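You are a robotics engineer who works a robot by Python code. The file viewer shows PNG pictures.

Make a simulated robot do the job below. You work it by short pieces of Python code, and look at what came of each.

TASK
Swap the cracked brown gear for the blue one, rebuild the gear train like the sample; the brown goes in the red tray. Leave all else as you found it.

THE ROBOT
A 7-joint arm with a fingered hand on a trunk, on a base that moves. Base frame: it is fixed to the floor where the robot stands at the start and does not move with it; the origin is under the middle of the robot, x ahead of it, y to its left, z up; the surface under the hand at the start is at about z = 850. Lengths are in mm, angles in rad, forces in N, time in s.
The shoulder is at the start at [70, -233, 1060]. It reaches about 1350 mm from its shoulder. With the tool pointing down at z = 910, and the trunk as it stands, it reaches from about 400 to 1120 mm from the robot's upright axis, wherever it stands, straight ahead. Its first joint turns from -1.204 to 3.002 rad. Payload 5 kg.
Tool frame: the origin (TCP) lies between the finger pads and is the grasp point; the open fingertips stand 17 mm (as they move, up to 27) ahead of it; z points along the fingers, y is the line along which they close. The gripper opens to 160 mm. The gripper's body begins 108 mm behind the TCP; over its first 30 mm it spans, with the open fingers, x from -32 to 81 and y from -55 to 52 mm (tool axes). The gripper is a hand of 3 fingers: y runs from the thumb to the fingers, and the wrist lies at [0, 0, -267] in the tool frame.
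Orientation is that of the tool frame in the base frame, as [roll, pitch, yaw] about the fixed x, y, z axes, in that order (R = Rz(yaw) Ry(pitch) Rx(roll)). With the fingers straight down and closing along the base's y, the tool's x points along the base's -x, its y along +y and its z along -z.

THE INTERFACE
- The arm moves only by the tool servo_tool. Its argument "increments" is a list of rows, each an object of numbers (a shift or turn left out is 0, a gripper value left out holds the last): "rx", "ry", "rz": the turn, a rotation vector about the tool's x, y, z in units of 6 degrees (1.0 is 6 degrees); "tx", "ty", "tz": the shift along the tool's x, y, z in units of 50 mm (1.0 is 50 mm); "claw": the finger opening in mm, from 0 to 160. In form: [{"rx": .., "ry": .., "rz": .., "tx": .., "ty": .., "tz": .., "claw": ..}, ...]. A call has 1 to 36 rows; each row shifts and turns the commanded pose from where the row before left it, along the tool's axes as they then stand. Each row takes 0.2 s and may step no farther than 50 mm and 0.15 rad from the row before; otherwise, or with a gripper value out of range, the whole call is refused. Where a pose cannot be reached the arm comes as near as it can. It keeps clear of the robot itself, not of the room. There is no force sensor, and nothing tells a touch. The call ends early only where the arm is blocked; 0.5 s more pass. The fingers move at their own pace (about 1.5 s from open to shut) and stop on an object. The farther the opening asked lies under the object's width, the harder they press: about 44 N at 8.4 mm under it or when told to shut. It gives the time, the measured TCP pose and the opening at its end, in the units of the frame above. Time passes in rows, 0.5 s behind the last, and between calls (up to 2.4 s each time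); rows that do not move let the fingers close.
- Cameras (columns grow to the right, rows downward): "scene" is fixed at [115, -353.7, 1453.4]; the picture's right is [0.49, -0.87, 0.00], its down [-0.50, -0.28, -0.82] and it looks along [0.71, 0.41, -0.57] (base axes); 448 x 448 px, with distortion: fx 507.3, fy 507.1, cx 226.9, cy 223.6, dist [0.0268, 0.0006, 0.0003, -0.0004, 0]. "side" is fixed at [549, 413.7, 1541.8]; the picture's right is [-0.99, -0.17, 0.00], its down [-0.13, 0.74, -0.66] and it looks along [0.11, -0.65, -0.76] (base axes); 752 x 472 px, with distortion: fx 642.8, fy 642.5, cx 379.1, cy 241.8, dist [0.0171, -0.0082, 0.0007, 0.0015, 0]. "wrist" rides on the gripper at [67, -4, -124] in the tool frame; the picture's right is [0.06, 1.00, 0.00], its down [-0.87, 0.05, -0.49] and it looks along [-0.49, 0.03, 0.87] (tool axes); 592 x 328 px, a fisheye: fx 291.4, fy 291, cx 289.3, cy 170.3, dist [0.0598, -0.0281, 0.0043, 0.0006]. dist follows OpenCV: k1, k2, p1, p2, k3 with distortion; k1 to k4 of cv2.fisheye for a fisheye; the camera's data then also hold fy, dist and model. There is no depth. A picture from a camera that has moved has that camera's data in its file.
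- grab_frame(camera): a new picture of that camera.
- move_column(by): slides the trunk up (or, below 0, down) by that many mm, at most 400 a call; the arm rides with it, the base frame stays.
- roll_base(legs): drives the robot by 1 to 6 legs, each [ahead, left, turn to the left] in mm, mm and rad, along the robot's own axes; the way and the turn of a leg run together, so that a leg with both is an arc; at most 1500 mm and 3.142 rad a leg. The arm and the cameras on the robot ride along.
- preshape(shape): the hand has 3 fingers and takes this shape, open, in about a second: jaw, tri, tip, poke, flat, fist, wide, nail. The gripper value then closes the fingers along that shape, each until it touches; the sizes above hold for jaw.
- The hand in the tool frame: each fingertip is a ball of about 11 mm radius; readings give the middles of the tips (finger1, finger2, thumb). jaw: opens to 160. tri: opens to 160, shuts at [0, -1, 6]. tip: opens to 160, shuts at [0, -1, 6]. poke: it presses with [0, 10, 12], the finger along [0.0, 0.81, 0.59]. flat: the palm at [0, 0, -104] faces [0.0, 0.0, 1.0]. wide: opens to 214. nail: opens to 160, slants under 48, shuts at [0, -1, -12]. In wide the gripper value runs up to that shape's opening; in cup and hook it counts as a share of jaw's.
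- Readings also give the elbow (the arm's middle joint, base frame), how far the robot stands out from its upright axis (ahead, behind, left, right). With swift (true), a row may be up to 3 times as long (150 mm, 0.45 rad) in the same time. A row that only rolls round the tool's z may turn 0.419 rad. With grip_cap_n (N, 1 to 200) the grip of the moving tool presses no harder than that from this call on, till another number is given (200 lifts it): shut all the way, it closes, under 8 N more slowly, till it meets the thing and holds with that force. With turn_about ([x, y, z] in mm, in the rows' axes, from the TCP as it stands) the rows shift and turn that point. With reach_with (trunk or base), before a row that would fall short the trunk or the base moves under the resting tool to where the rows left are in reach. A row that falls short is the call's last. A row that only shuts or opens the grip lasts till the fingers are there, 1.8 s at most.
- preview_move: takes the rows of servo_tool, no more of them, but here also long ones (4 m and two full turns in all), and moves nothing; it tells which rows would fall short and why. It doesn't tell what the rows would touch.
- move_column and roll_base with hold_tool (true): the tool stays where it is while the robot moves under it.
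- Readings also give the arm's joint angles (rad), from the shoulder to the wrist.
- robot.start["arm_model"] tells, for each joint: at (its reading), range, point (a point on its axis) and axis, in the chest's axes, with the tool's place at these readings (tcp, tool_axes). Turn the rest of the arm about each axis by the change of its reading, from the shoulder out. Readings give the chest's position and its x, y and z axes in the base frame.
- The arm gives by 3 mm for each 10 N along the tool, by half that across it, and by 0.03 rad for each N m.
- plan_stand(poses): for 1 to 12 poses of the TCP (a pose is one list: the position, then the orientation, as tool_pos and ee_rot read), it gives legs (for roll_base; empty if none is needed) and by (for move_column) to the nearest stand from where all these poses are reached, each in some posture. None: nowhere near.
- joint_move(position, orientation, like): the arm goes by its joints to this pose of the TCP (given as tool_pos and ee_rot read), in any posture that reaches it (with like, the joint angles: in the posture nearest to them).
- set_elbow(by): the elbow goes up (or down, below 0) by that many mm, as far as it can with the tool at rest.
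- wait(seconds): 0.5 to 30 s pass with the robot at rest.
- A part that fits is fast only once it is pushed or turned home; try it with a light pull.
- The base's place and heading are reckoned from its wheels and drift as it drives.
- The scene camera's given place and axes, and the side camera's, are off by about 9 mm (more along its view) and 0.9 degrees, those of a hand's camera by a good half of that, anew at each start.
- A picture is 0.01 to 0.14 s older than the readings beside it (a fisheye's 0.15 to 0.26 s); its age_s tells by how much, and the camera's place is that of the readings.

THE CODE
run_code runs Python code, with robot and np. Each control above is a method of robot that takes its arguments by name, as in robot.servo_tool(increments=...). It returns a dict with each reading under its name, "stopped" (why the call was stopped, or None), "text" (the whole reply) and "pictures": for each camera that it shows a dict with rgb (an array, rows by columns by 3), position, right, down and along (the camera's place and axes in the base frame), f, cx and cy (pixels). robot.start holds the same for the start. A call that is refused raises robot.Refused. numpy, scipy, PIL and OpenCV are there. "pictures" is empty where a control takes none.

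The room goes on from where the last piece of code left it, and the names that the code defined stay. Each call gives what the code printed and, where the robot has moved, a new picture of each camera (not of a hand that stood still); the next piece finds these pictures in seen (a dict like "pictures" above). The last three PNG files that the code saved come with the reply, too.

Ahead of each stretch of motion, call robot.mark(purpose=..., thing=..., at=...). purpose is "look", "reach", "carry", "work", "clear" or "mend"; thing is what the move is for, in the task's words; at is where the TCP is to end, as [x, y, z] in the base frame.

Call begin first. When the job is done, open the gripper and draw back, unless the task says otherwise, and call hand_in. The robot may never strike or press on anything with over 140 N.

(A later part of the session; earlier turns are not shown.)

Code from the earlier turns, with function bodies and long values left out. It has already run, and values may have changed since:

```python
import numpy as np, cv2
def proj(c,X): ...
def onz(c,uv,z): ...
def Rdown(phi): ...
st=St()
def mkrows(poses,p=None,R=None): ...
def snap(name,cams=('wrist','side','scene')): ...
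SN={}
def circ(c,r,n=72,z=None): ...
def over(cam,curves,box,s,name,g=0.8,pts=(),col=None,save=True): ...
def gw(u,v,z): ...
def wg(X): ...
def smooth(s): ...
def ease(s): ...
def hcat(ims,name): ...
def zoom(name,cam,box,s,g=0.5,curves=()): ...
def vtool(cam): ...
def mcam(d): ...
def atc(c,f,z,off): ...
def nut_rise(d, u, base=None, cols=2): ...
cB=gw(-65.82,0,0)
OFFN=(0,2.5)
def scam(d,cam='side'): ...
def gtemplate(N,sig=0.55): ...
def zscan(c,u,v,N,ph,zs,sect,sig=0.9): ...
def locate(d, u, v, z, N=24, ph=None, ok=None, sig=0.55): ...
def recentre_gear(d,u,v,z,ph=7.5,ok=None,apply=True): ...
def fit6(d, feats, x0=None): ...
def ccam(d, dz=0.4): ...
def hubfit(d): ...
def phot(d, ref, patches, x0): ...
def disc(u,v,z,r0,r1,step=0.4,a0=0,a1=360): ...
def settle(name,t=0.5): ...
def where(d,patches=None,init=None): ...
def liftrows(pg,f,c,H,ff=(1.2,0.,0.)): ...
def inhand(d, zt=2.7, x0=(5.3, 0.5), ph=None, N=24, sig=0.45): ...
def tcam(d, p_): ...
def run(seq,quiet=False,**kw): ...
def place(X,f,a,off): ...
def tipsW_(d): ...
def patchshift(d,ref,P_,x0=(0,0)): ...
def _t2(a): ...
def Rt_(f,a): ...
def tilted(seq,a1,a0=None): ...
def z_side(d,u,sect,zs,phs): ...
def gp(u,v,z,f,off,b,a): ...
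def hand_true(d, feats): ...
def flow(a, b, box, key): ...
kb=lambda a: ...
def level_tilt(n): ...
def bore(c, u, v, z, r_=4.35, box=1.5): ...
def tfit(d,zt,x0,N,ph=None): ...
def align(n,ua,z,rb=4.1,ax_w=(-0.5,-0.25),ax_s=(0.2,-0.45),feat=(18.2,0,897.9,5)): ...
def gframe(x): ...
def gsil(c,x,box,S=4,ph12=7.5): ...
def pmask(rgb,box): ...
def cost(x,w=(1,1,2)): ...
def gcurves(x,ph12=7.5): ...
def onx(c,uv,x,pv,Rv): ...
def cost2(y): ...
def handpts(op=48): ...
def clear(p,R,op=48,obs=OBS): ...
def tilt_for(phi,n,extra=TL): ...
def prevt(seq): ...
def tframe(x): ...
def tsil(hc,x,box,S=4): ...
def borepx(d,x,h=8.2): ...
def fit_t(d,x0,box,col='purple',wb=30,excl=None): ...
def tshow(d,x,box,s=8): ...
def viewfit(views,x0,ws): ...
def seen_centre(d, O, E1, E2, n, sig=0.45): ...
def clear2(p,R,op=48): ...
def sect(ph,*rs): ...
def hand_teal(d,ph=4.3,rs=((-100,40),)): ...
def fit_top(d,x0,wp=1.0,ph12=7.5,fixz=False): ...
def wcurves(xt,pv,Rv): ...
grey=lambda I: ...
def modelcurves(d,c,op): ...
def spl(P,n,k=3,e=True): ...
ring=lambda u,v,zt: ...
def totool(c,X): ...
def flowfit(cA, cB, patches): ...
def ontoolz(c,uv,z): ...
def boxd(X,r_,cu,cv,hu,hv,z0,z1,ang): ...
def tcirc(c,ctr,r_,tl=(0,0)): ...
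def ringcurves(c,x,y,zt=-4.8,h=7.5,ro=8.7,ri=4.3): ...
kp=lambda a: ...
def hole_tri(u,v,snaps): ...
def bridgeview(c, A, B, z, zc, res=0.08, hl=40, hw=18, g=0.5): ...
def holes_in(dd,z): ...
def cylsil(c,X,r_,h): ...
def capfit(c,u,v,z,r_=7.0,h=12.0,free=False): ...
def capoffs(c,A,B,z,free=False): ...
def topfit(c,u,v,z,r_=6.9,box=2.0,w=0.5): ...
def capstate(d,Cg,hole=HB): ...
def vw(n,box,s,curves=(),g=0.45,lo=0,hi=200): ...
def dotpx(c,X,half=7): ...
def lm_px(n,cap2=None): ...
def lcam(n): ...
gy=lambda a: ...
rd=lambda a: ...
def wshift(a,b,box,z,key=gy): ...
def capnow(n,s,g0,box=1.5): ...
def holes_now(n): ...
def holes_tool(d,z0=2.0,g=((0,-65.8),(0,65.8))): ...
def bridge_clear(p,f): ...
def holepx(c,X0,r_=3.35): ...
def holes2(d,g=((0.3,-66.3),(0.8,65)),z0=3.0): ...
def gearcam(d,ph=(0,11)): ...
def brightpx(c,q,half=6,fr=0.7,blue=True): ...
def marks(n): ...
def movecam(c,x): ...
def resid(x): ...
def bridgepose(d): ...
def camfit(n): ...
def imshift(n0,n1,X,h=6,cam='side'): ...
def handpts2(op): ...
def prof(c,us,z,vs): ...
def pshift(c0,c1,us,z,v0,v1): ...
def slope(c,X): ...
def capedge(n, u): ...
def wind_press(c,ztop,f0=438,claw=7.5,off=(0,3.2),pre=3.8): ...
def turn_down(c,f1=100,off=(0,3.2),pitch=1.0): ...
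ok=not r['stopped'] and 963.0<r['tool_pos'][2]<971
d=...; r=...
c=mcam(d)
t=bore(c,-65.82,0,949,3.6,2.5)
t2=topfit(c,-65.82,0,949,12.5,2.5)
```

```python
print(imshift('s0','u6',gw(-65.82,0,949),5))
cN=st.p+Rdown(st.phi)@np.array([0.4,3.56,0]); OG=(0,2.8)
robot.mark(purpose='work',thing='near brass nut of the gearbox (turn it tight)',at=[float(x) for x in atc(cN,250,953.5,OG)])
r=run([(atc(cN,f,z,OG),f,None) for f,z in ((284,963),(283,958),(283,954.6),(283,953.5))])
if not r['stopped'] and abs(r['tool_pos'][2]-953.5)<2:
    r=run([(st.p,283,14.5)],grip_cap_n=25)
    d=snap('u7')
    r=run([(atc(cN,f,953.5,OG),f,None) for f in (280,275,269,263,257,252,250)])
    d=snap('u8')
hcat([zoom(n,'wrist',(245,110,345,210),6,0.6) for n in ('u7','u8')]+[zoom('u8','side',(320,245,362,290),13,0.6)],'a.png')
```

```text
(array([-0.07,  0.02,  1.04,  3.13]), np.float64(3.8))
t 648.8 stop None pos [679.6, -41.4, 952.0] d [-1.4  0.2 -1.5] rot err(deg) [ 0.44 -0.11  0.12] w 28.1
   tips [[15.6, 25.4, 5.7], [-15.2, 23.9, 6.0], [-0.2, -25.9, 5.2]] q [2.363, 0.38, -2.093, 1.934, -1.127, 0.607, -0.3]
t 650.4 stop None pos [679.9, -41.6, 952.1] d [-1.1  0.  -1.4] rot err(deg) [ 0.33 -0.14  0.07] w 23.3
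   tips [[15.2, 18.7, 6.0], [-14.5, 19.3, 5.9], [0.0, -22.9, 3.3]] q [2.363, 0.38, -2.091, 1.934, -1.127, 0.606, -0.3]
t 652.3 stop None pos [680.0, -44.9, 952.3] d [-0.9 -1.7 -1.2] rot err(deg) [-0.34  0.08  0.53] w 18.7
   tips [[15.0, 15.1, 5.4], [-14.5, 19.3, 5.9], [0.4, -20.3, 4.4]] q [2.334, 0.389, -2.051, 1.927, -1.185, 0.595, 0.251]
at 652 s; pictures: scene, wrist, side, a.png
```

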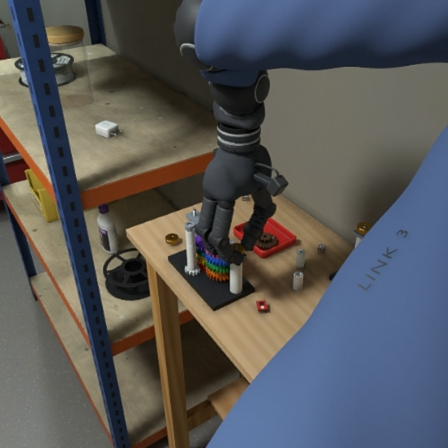

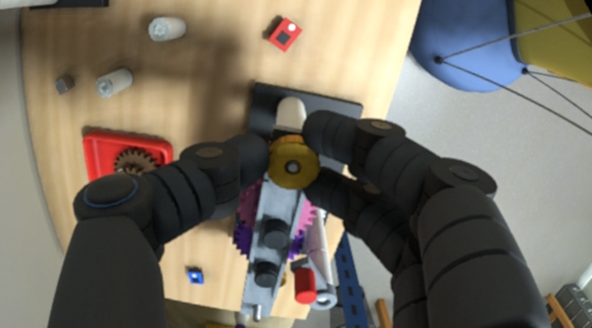

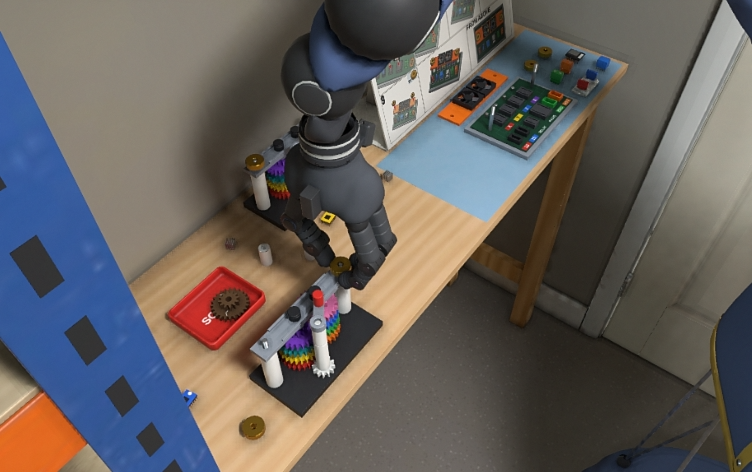

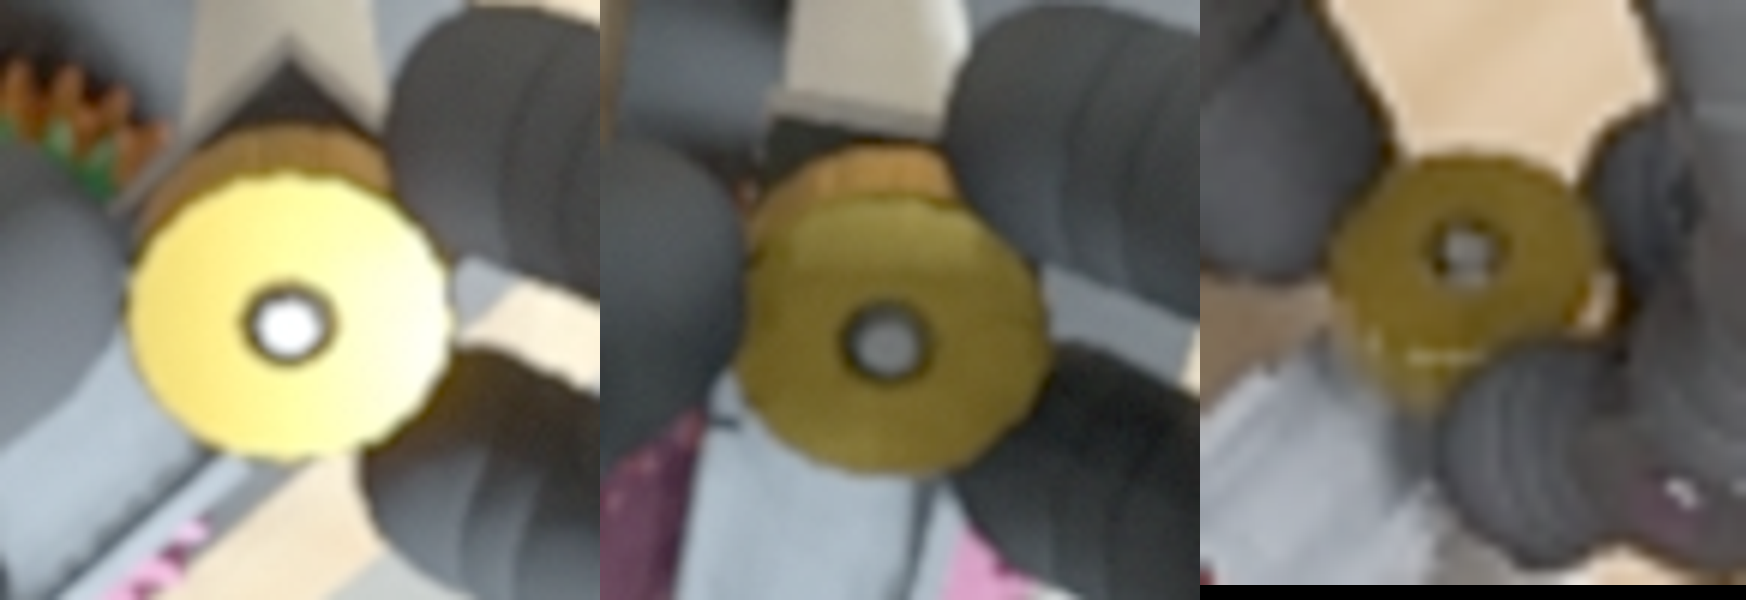

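```python
p0=st.p.copy()
r=run([(p0+[0,0,1.2],251,None),(p0+[0,0,2.4],251,None)])
def knobang(n):
    c=scam(SN[n]); best=None
    for a in range(175,240,5):
        u,v=17.6+26*np.cos(np.radians(a)),36.7+26*np.sin(np.radians(a)); q=proj(c,gw(u,v,974))[0].round().astype(int); I=c['rgb'].astype(float)
        s=(I[q[1]-2:q[1]+3,q[0]-3:q[0]+4]@np.array([1,-1,-0.2])).mean()
        if best is None or s>best[0]: best=(s,u,v)
    t=topfit(c,best[1],best[2],974,5.9,2.0,0.9)[0]; return t,round(np.degrees(np.arctan2(t[1]-36.7,t[0]-17.6))%360,1),round(np.hypot(t[0]-17.6,t[1]-36.7),1)
for n in ('s0','c1','t5','t7','u6','u8'): print(n,knobang(n))
hcat([over(scam(SN[n]),[circ(gw(*knobang(n)[0],974),5.9),circ(gw(17.6,36.7,959),9)],(300,280,350,340),12,'a.png',0.7,save=False) for n in ('s0','t5','u8')],'a.png')
```

```text
t 653.2 stop None pos [679.7, -44.8, 952.7] d [-1.2 -1.6 -3.2] rot err(deg) [-0.25 -0.19 -0.05] w 17.1
   tips [[14.6, 15.3, 6.8], [-15.5, 17.5, 5.7], [0.4, -20.3, 4.4]] q [2.334, 0.391, -2.051, 1.93, -1.183, 0.592, 0.246]
s0 (array([-8.13, 36.65]), np.float64(180.1), np.float64(25.7))
c1 (array([-7.98, 36.96]), np.float64(179.4), np.float64(25.6))
t5 (array([-8.23, 34.85]), np.float64(184.1), np.float64(25.9))
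t7 (array([-2.66, 20.12]), np.float64(219.3), np.float64(26.2))
u6 (array([-2.67, 20.1 ]), np.float64(219.3), np.float64(26.2))
u8 (array([-2.67, 20.08]), np.float64(219.3), np.float64(26.2))
at 653 s; pictures: scene, wrist, side, a.png
```

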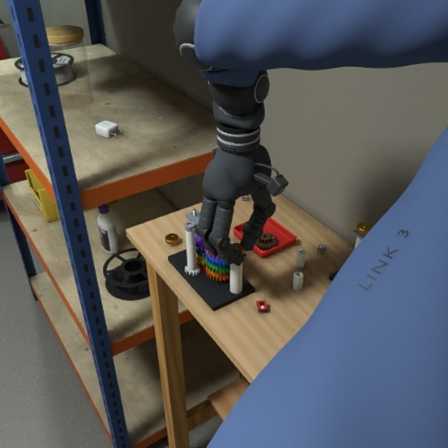

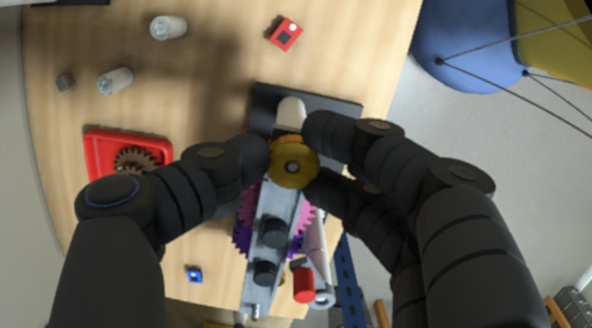

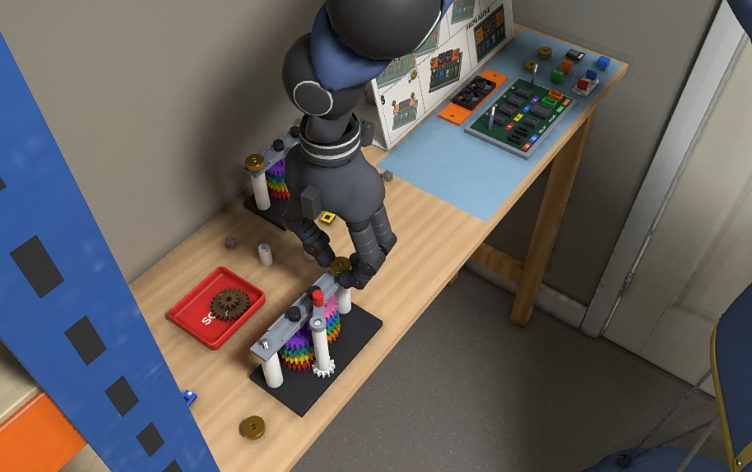

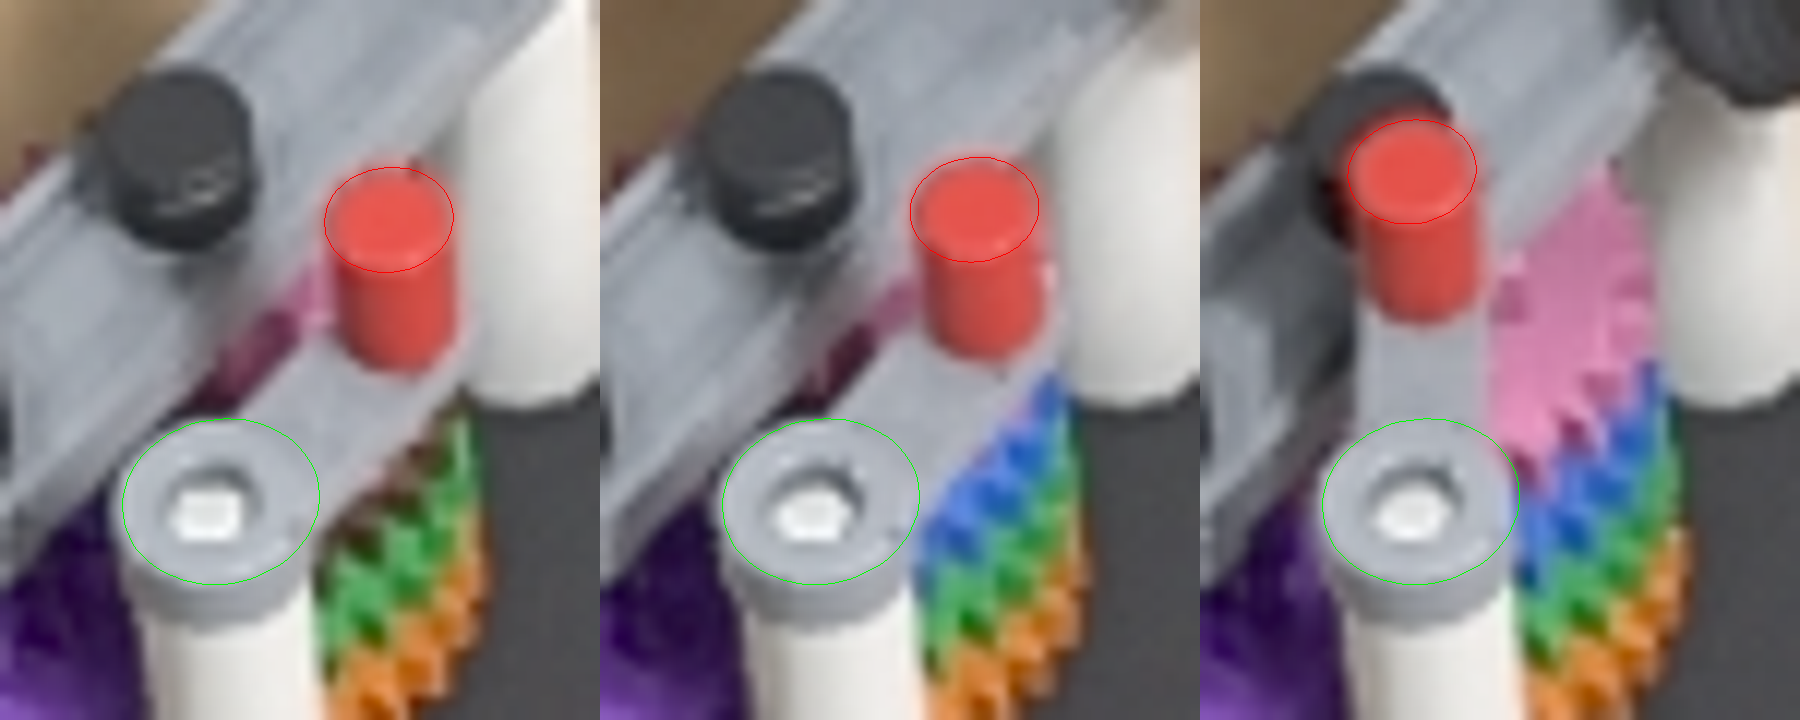

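```python
robot.mark(purpose='clear',thing='near brass nut of the gearbox',at=[float(x) for x in p0+[0,0,40]])
r=run([(p0+[0,0,1],251,28),(p0+[0,0,1],251,28)],grip_cap_n=200,quiet=True)
HUB=np.array([17.9,36.5]); RK=26.1
def kpos(a): return gw(HUB[0]+RK*np.cos(np.radians(a)),HUB[1]+RK*np.sin(np.radians(a)),0)
OK_=(0,3.5); FK=432.0
pe=atc(kpos(219.3),FK,997,OK_)
robot.mark(purpose='mend',thing='knob of the crank (turn it back to where it stood)',at=[float(pe[0]),float(pe[1]),977])
p0=st.p.copy(); f0=st.phi
zs=[961,971,983,994,1001,1004,1004,1004,1003,1002,1000,998.5,997]; n=len(zs); seq=[]
for i,z in enumerate(zs):
    k=ease((i-2)/10.); p=p0+(pe-p0)*smooth(np.clip((i-3)/9.,0,1)); p[2]=z; seq.append((p,f0+(FK-f0)*ease((i-1)/11.),28 if i<3 else 16))
print(np.abs(np.diff([s[1] for s in seq])).max())
r=run(seq,swift=True)
d=settle('u9'); c=mcam(d); t=topfit(c,-2.5,20,974,5.9,3); print(t,vtool(c)[0]-st.p,totool(c,gw(*t[0],974)),nut_rise(d,-65.82))
over(c,[circ(gw(*t[0],974),5.9)],(200,40,400,220),7,'a.png',0.6)
```

```text
20.532731542397585
t 657.1 stop None pos [685.5, 23.8, 996.2] d [-1.2 -1.4 -0.8] rot err(deg) [ 0.03 -0.1   0.47] w 15.8
   tips [[14.8, 17.8, 6.3], [-15.1, 18.2, 6.3], [0.1, -19.4, 5.1]] q [2.55, 0.173, -2.29, 1.857, -0.822, 0.785, -2.773]
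t 657.6 stop None pos [685.4, 23.9, 996.3] d [-1.3 -1.3 -0.7] rot err(deg) [ 0.1  -0.25  0.18] w 15.8
   tips [[14.8, 17.8, 6.3], [-15.1, 18.2, 6.3], [0.1, -19.4, 5.1]] q [2.55, 0.175, -2.288, 1.859, -0.822, 0.784, -2.768]
(array([-3.38, 19.86]), 6.99) [-0.43  0.71 -0.73] [[-1.7   4.02 22.27]] 949.2000000000044
at 658 s; pictures: scene, wrist, side, a.png
```

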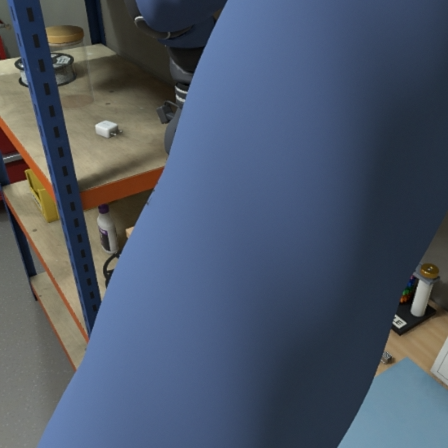

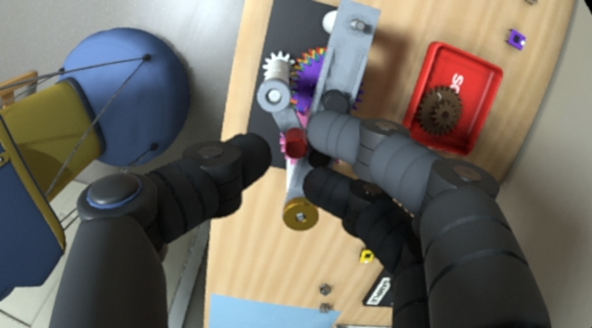

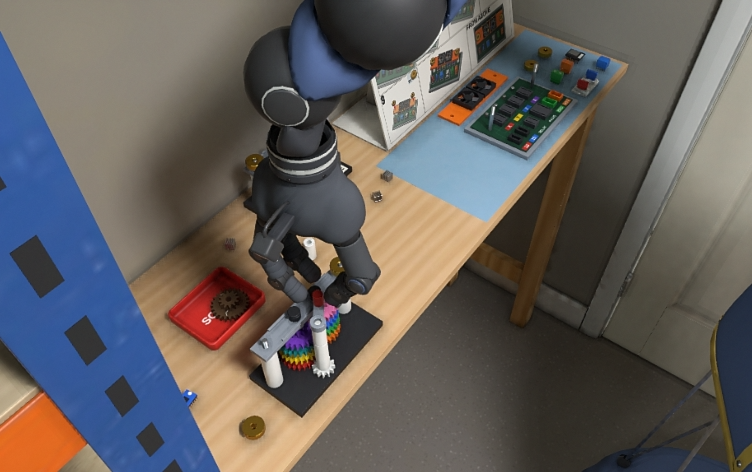

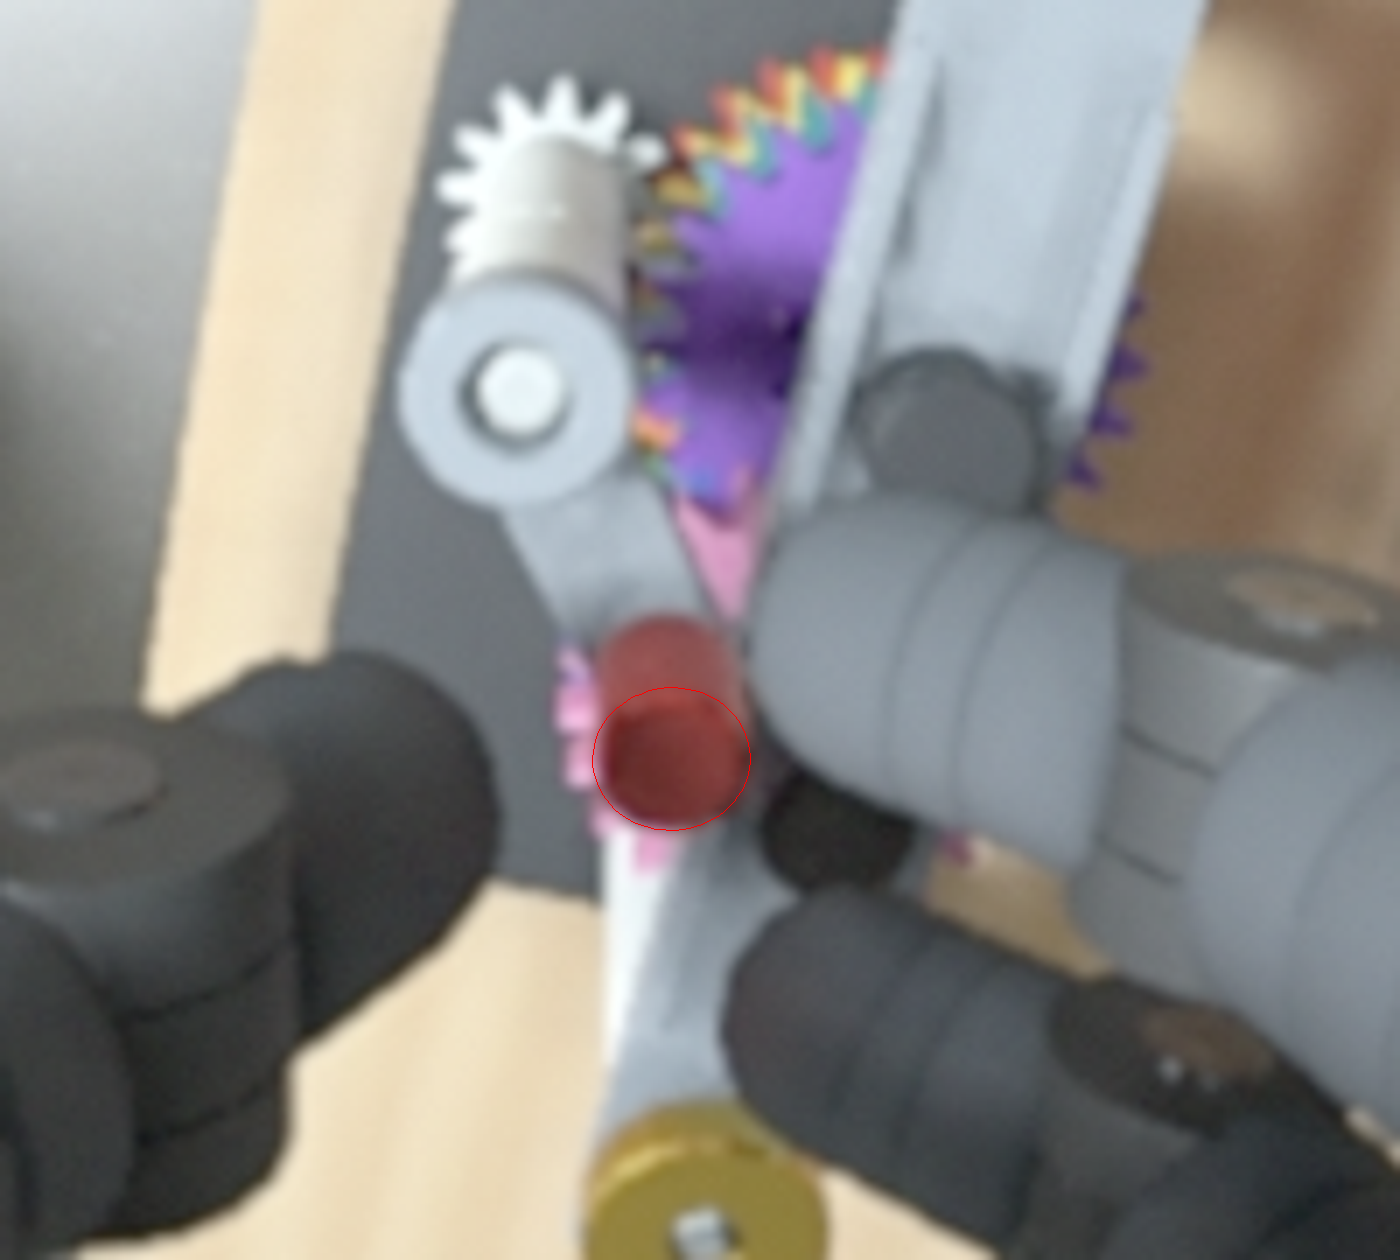

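```python
Rk=Rdown(FK); dv=Rk@np.array([-1.3,0.2,0]); p0=st.p.copy()
r=run([(p0+dv*k+[0,0,-z],FK,cw) for k,z,cw in ((0.7,4,None),(1,11,None),(1,17,None),(1,19,None))],quiet=True)
r=run([(st.p,FK,2.5)],grip_cap_n=8)
OK_=(0,3.9); base=st.p-atc(kpos(219.3),FK,st.p[2],OK_); zk=st.p[2]
n=7; seq=[]
for s in np.arange(1,n+1)/n:
    a=219.3+(179.5-219.3)*ease(s); f=FK+0.6*(a-219.3); seq.append((atc(kpos(a),f,zk,OK_)+base,f,None))
r=run(seq)
d=settle('v0'); print(knobang('v0'))
hcat([zoom('v0','wrist',(235,80,355,220),6,0.6)]+[zoom(n,'side',(290,270,360,380),8,0.7) for n in ('s0','v0')],'a.png')
```

```text
t 660.0 stop None pos [684.2, 24.0, 977.4] d [-2.3  0.1 -0.6] rot err(deg) [ 0.1  -0.25  0.18] w 0.0
   tips [[14.7, 9.1, 6.4], [-16.1, 9.1, 6.0], [-0.1, -11.0, 5.5]] q [2.529, 0.178, -2.29, 1.874, -0.815, 0.752, -2.758]
t 661.7 stop None pos [669.1, 27.1, 976.0] d [-0.6 -0.5 -2. ] rot err(deg) [ 0.17 -0.5  -0.05] w 0.0
   tips [[15.3, 11.9, 7.8], [-14.9, 6.0, 4.8], [0.7, -8.3, 4.6]] q [2.506, 0.209, -2.222, 1.909, -0.88, 0.717, -2.327]
t 662.2 stop None pos [669.0, 27.1, 976.0] d [-0.7 -0.5 -2. ] rot err(deg) [ 0.12 -0.46 -0.05] w 0.0
   tips [[15.3, 11.9, 7.8], [-14.9, 6.0, 4.8], [0.7, -8.3, 4.6]] q [2.506, 0.209, -2.222, 1.908, -0.88, 0.717, -2.327]
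(array([-9.09, 33.12]), np.float64(187.6), np.float64(26.9))
at 662 s; pictures: scene, wrist, side, a.png
```

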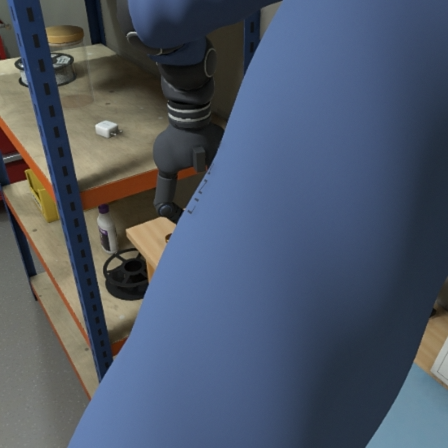

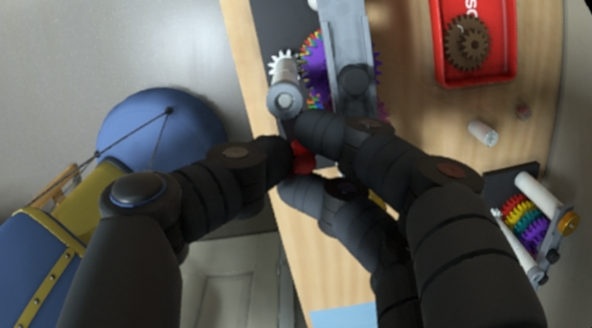

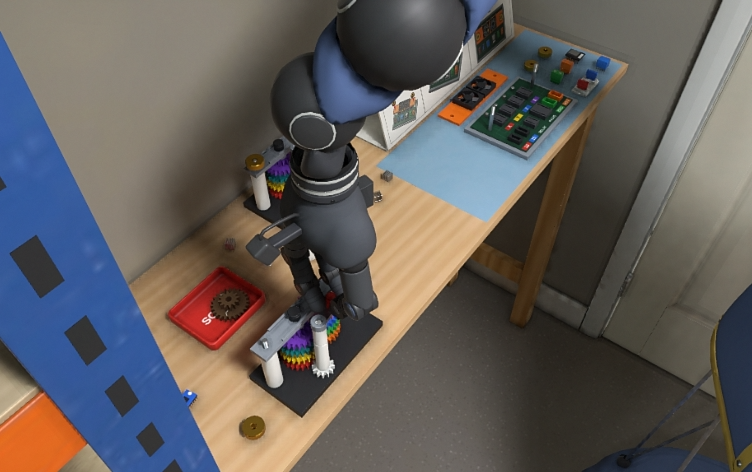

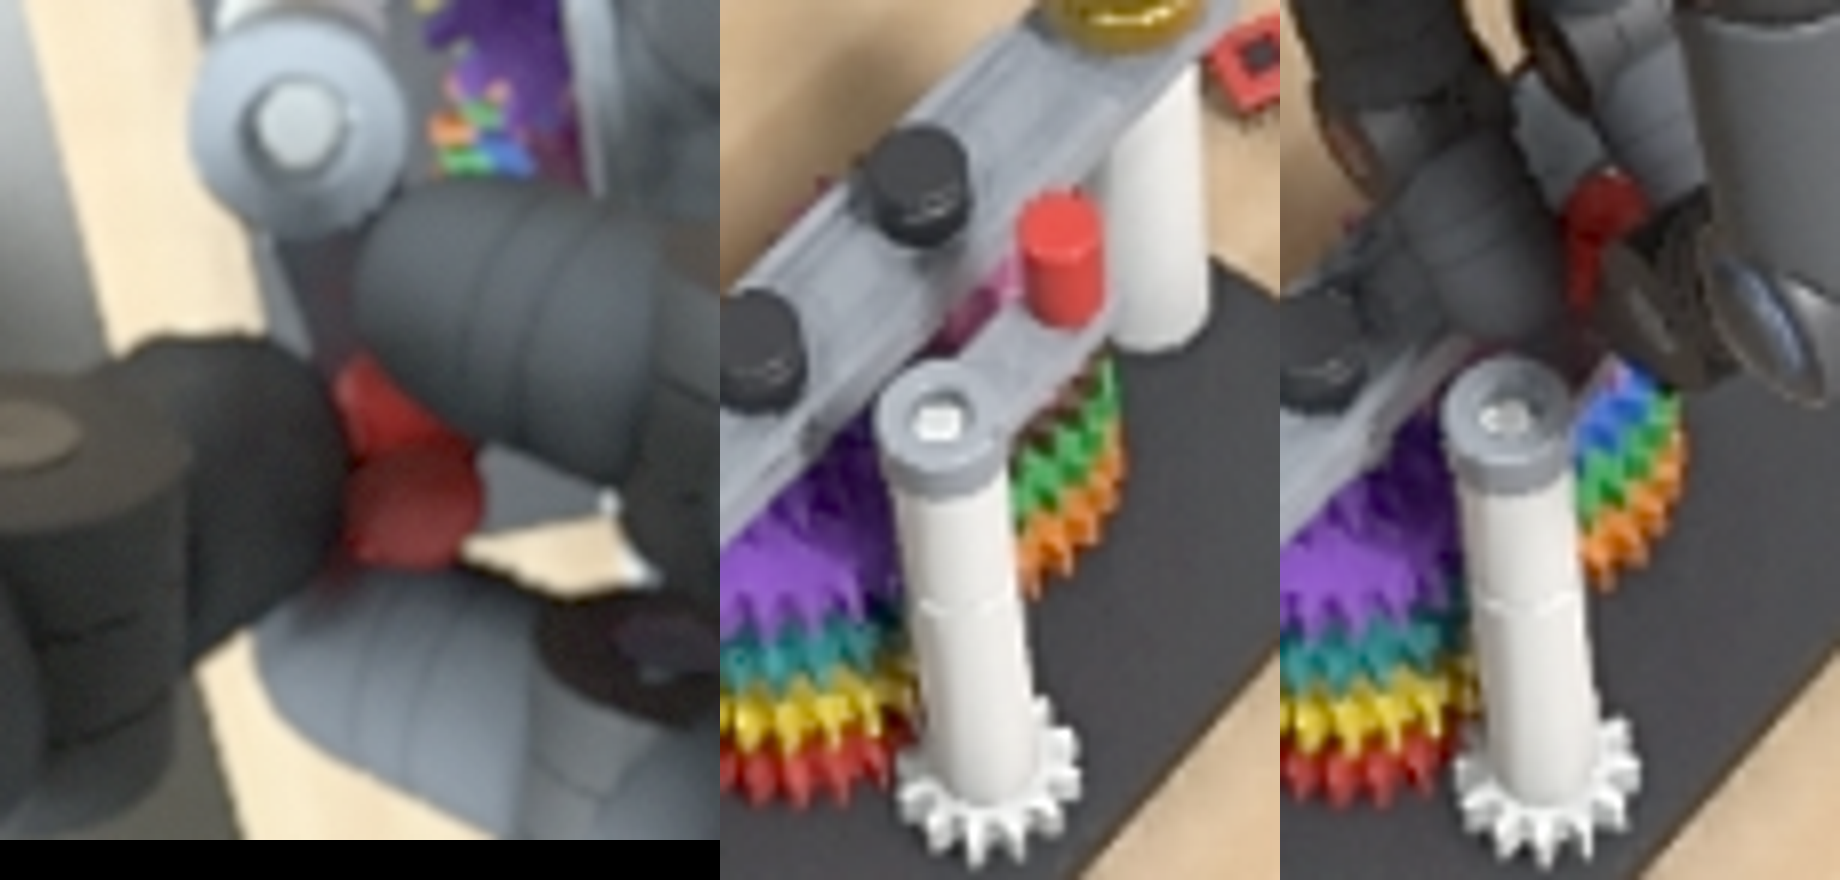

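```python
c=mcam(d); K=wg(onz(c,(235+410/6-.5,80+505/6-.5),974)); th=topfit(c,17.9,36.5,959,8.9,3); print(K,th,np.degrees(np.arctan2(K[1]-th[0][1],K[0]-th[0][0]))%360)
aK=np.degrees(np.arctan2(K[1]-th[0][1],K[0]-th[0][0]))%360
da=float(np.clip((aK+187.6)/2-180,0,9)); f=st.phi
r=run([(atc(kpos(179.5-da*k),f,zk+0.5,OK_)+base,f,None) for k in (0.5,1)])
p0=st.p.copy()
robot.mark(purpose='clear',thing='knob of the crank',at=[float(x) for x in p0+[0,0,26]])
r=run([(p0,f,20)],grip_cap_n=200,quiet=True)
r=run([(p0+[0,0,z],f,None) for z in (4,13,22,26)])
d=snap('v1'); print(knobang('v1'))
hcat([zoom(n,'side',(290,270,360,380),8,0.7) for n in ('s0','v1')],'a.png')
```

```text
[ -9.57  34.98 974.  ] (array([17.27, 38.64]), 8.5) 187.77390770086586
t 662.9 stop None pos [665.5, 29.3, 978.4] d [-1.2 -0.1 -0.1] rot err(deg) [ 0.12 -0.46 -0.1 ] w 0.0
   tips [[14.8, 13.5, 7.8], [-14.9, 6.0, 4.8], [0.7, -8.3, 4.6]] q [2.506, 0.208, -2.218, 1.913, -0.881, 0.719, -2.32]
t 665.2 stop None pos [665.4, 27.8, 1004.0] d [-1.3 -1.6 -0.5] rot err(deg) [ 0.27 -0.12  0.24] w 20.0
   tips [[14.9, 21.4, 6.6], [-14.9, 21.2, 5.3], [-0.1, -21.9, 4.8]] q [2.534, 0.209, -2.213, 1.888, -0.897, 0.766, -2.346]
(array([-7.67, 37.08]), np.float64(179.1), np.float64(25.3))
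at 665 s; pictures: scene, wrist, side, a.png
```

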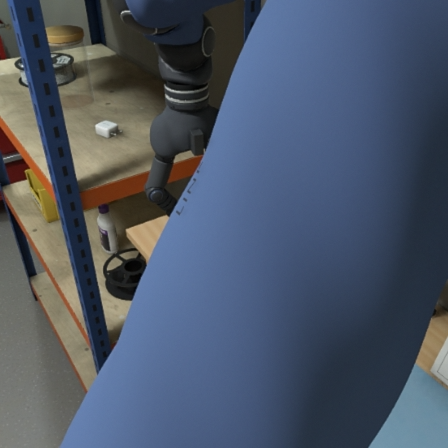

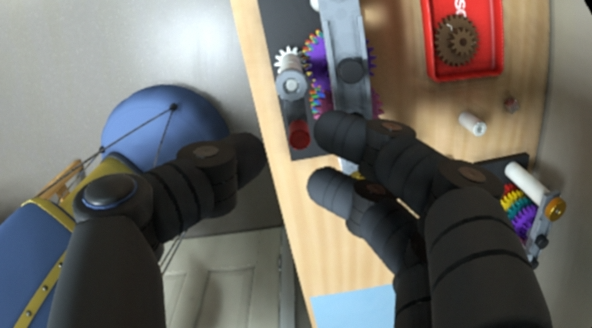

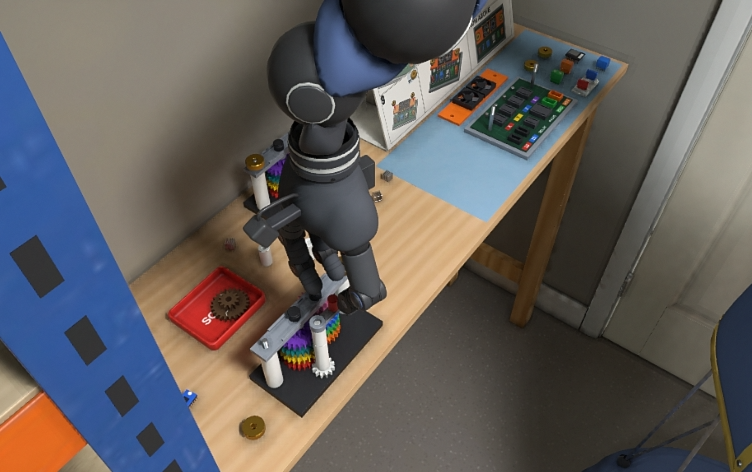

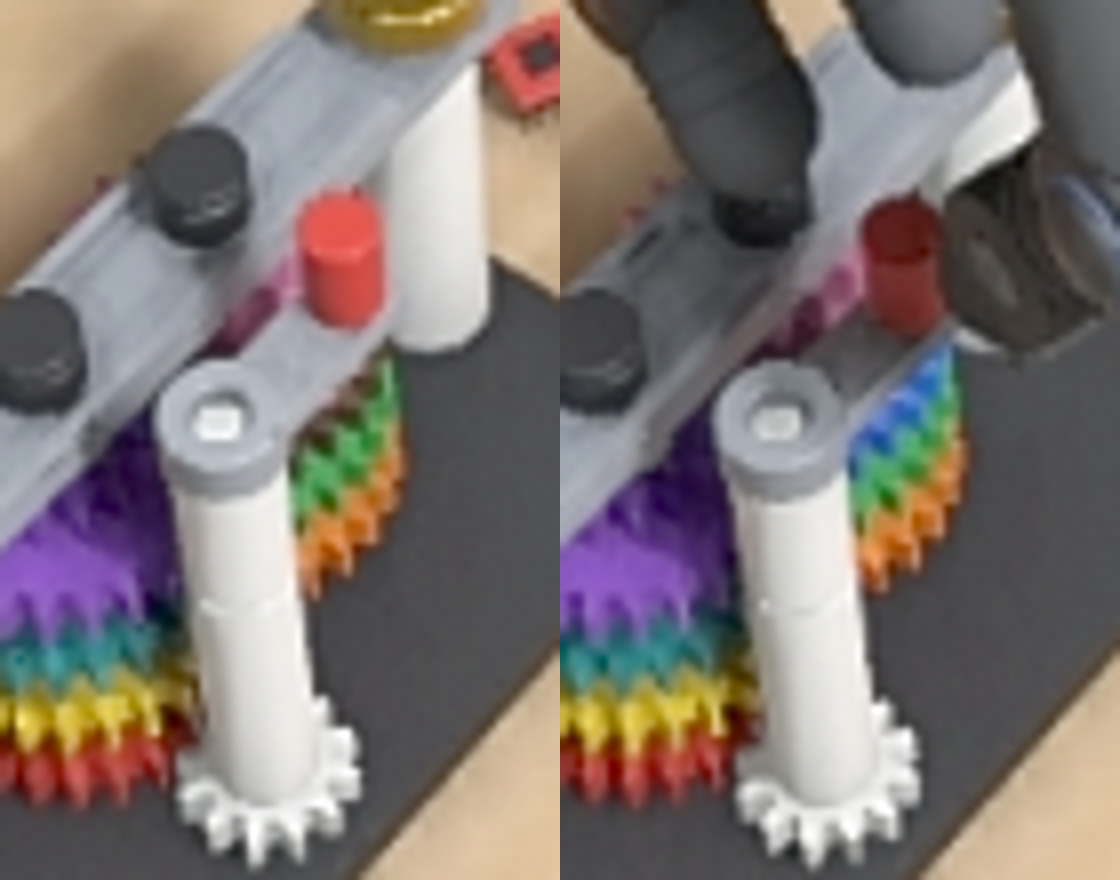

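```python
FN=440.0; NAt=gw(124.4,20.4,862.5); pA=atc(NAt,FN,869.0,(-0.3,3.0))
robot.mark(purpose='reach',thing='far brass nut of the gearbox',at=[float(x) for x in pA])
p0=st.p.copy(); f0=st.phi; pe=pA.copy(); pe[2]=880
Q=spl([p0,(p0+pe)/2*[1,1,0]+[0,0,1008],pe*[1,1,0]+[0,0,1004],pe*[1,1,0]+[0,0,965],pe*[1,1,0]+[0,0,925],pe],13)
seq=[(q,f0+(FN-f0)*ease((i+1)/7.),29) for i,q in enumerate(Q)]
print(np.round(np.array([wg(q) for q in Q]),0).tolist())
print(robot.preview_move(increments=mkrows([(s[0],Rdown(s[1]),s[2]) for s in seq]))['text'])
r=run(seq)
d=settle('v2'); c=mcam(d); print(vtool(c)[0]-st.p,r['elbow'])
t=topfit(c,124.4,20.4,862.5,12.5,3); print(t,totool(c,gw(*t[0],862.5)))
over(c,[circ(gw(*t[0],862.5),12.5),circ(gw(*t[0],862.5),3.6)],(220,80,370,230),7,'a.png',0.6)
```

```text
[[3.0, 41.0, 1005.0], [18.0, 39.0, 1006.0], [36.0, 37.0, 1006.0], [56.0, 34.0, 1006.0], [78.0, 30.0, 1005.0], [100.0, 27.0, 1001.0], [119.0, 24.0, 989.0], [124.0, 23.0, 967.0], [124.0, 23.0, 945.0], [124.0, 23.0, 924.0], [124.0, 23.0, 906.0], [124.0, 23.0, 891.0], [124.0, 23.0, 880.0]]
every row is in reach
fingertips at the last pose, as now bent (base frame): [[766.0, 150.0, 874.0], [761.0, 120.0, 874.0], [721.0, 142.0, 875.0]]
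t 668.2 stop None pos [743.3, 138.1, 878.6] d [-0.5 -0.1 -1.4] rot err(deg) [ 0.22 -0.07  0.18] w 28.0
   tips [[15.1, 25.0, 6.1], [-14.7, 24.9, 5.8], [-0.2, -26.8, 4.5]] q [2.347, -0.035, -2.307, 1.667, -0.737, 0.702, -2.827]
t 668.7 stop None pos [743.0, 138.9, 878.9] d [-0.8  0.7 -1.1] rot err(deg) [ 0.28 -0.08  0.18] w 28.0
   tips [[15.1, 25.0, 6.1], [-14.7, 24.9, 5.8], [-0.2, -26.8, 4.5]] q [2.349, -0.033, -2.306, 1.667, -0.737, 0.7, -2.829]
[-0.78  3.07 -0.78] [484.4, -184.0, 1435.0]
(array([125.38,  21.43]), 4.81) [[-2.03  3.56 16.72]]
at 669 s; pictures: scene, wrist, side, a.png
```

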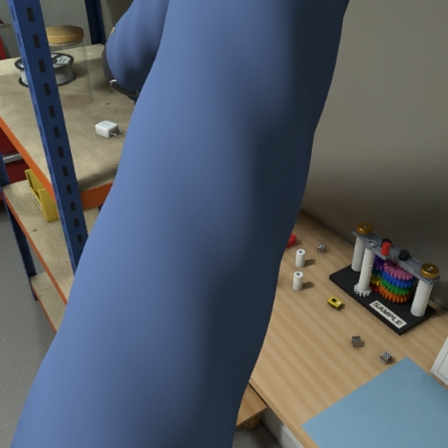

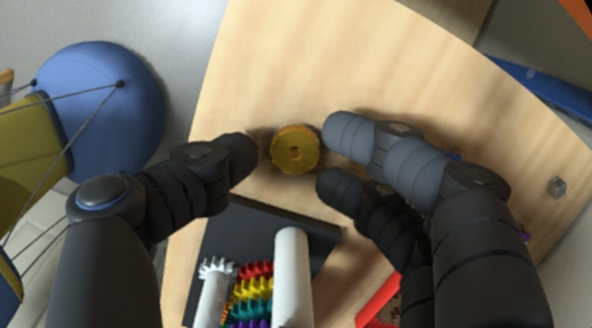

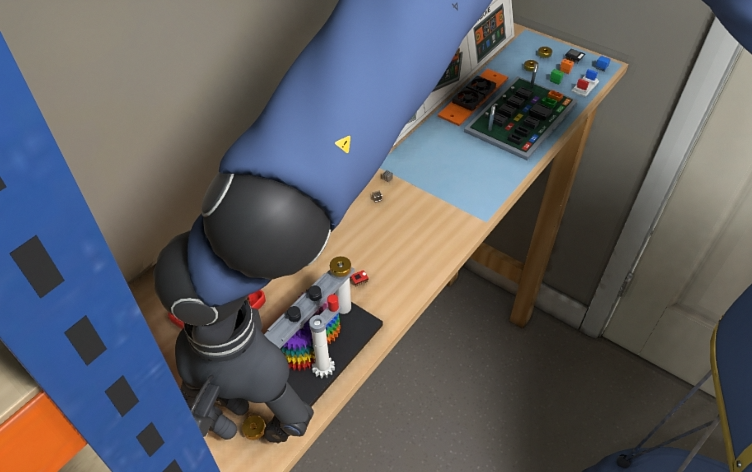

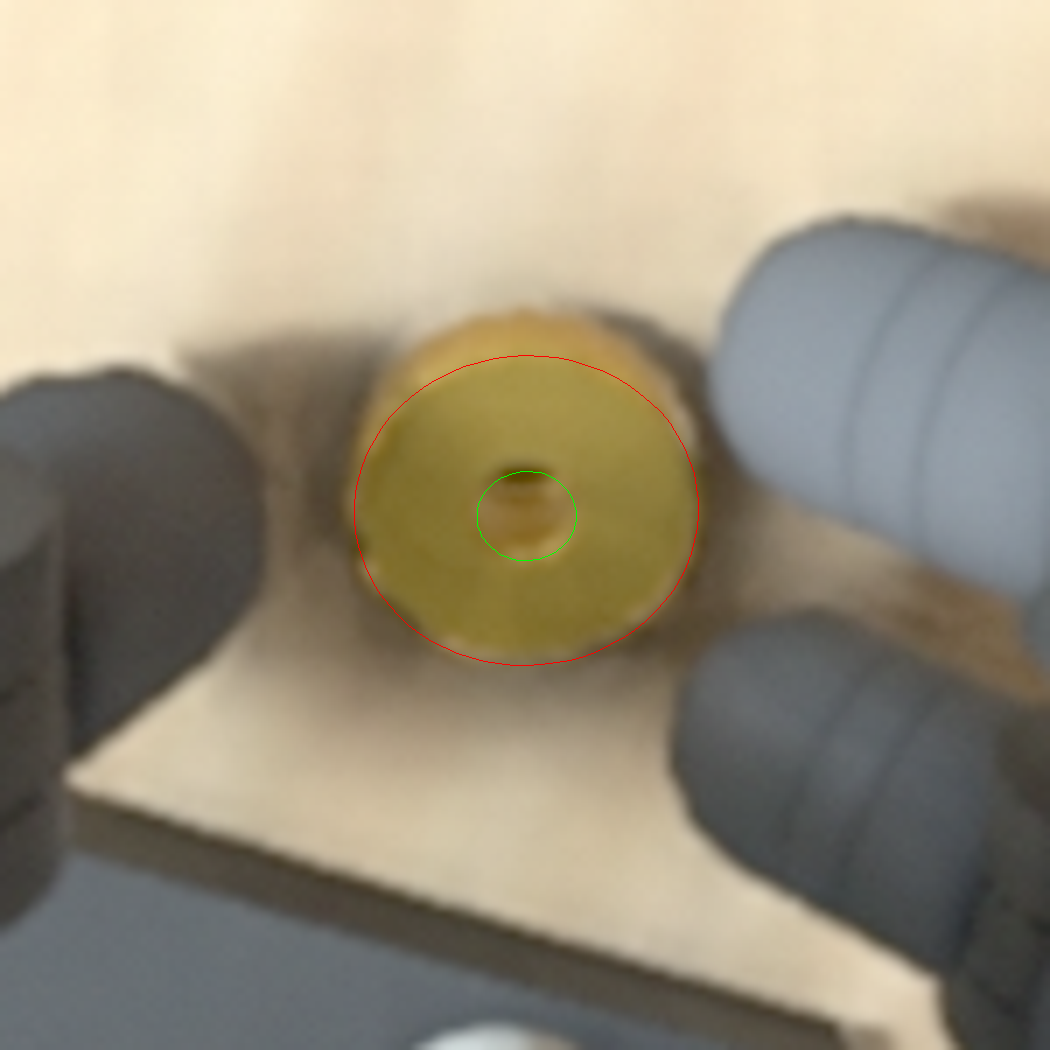

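```python
Rk=Rdown(FN); p0=st.p.copy(); dv=Rk@np.array([-1.4,0.4,0])
r=run([(p0+dv*k+[0,0,-z],FN,None) for k,z in ((0.7,4),(1,8.5),(1,11.0))])
r=run([(st.p,FN,16.5)],grip_cap_n=12); pg=st.p.copy()
SA=gw(65.82,0,949)
robot.mark(purpose='carry',thing='far brass nut of the gearbox',at=[float(x) for x in atc(SA,FN,961,OFFN)])
r=run([(pg+[0,0,z],FN,None) for z in (1.5,5,10)])
d=snap('v3'); c=mcam(d)
hcat([zoom(n,'wrist',(235,100,355,220),7,0.5) for n in ('t2','v3')],'a.png')
hcat([zoom(n,'side',(225,395,285,455),12,0.6) for n in ('v2','v3')],'b.png')
```

```text
t 669.4 stop None pos [743.5, 137.3, 868.8] d [-0.5  0.5 -0.2] rot err(deg) [ 0.28 -0.08  0.18] w 28.2
   tips [[15.1, 25.0, 6.1], [-14.7, 24.9, 5.8], [-0.2, -26.8, 4.5]] q [2.337, -0.031, -2.311, 1.674, -0.733, 0.682, -2.827]
t 670.1 stop None pos [743.5, 136.9, 868.3] d [-0.5  0.1 -0.7] rot err(deg) [ 0.29 -0.02  0.18] w 20.1
   tips [[15.3, 18.2, 5.9], [-14.5, 18.9, 6.1], [-0.1, -20.2, 3.8]] q [2.335, -0.031, -2.313, 1.674, -0.733, 0.684, -2.827]
t 671.2 stop None pos [742.6, 136.4, 879.7] d [-1.4 -0.4  0.7] rot err(deg) [ 0.28 -0.08  0.18] w 16.9
   tips [[14.7, 18.5, 6.4], [-14.7, 17.3, 5.3], [0.6, -18.8, 3.7]] q [2.349, -0.03, -2.307, 1.672, -0.737, 0.696, -2.829]
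at 671 s; pictures: scene, wrist, side, a.png, b.png
```

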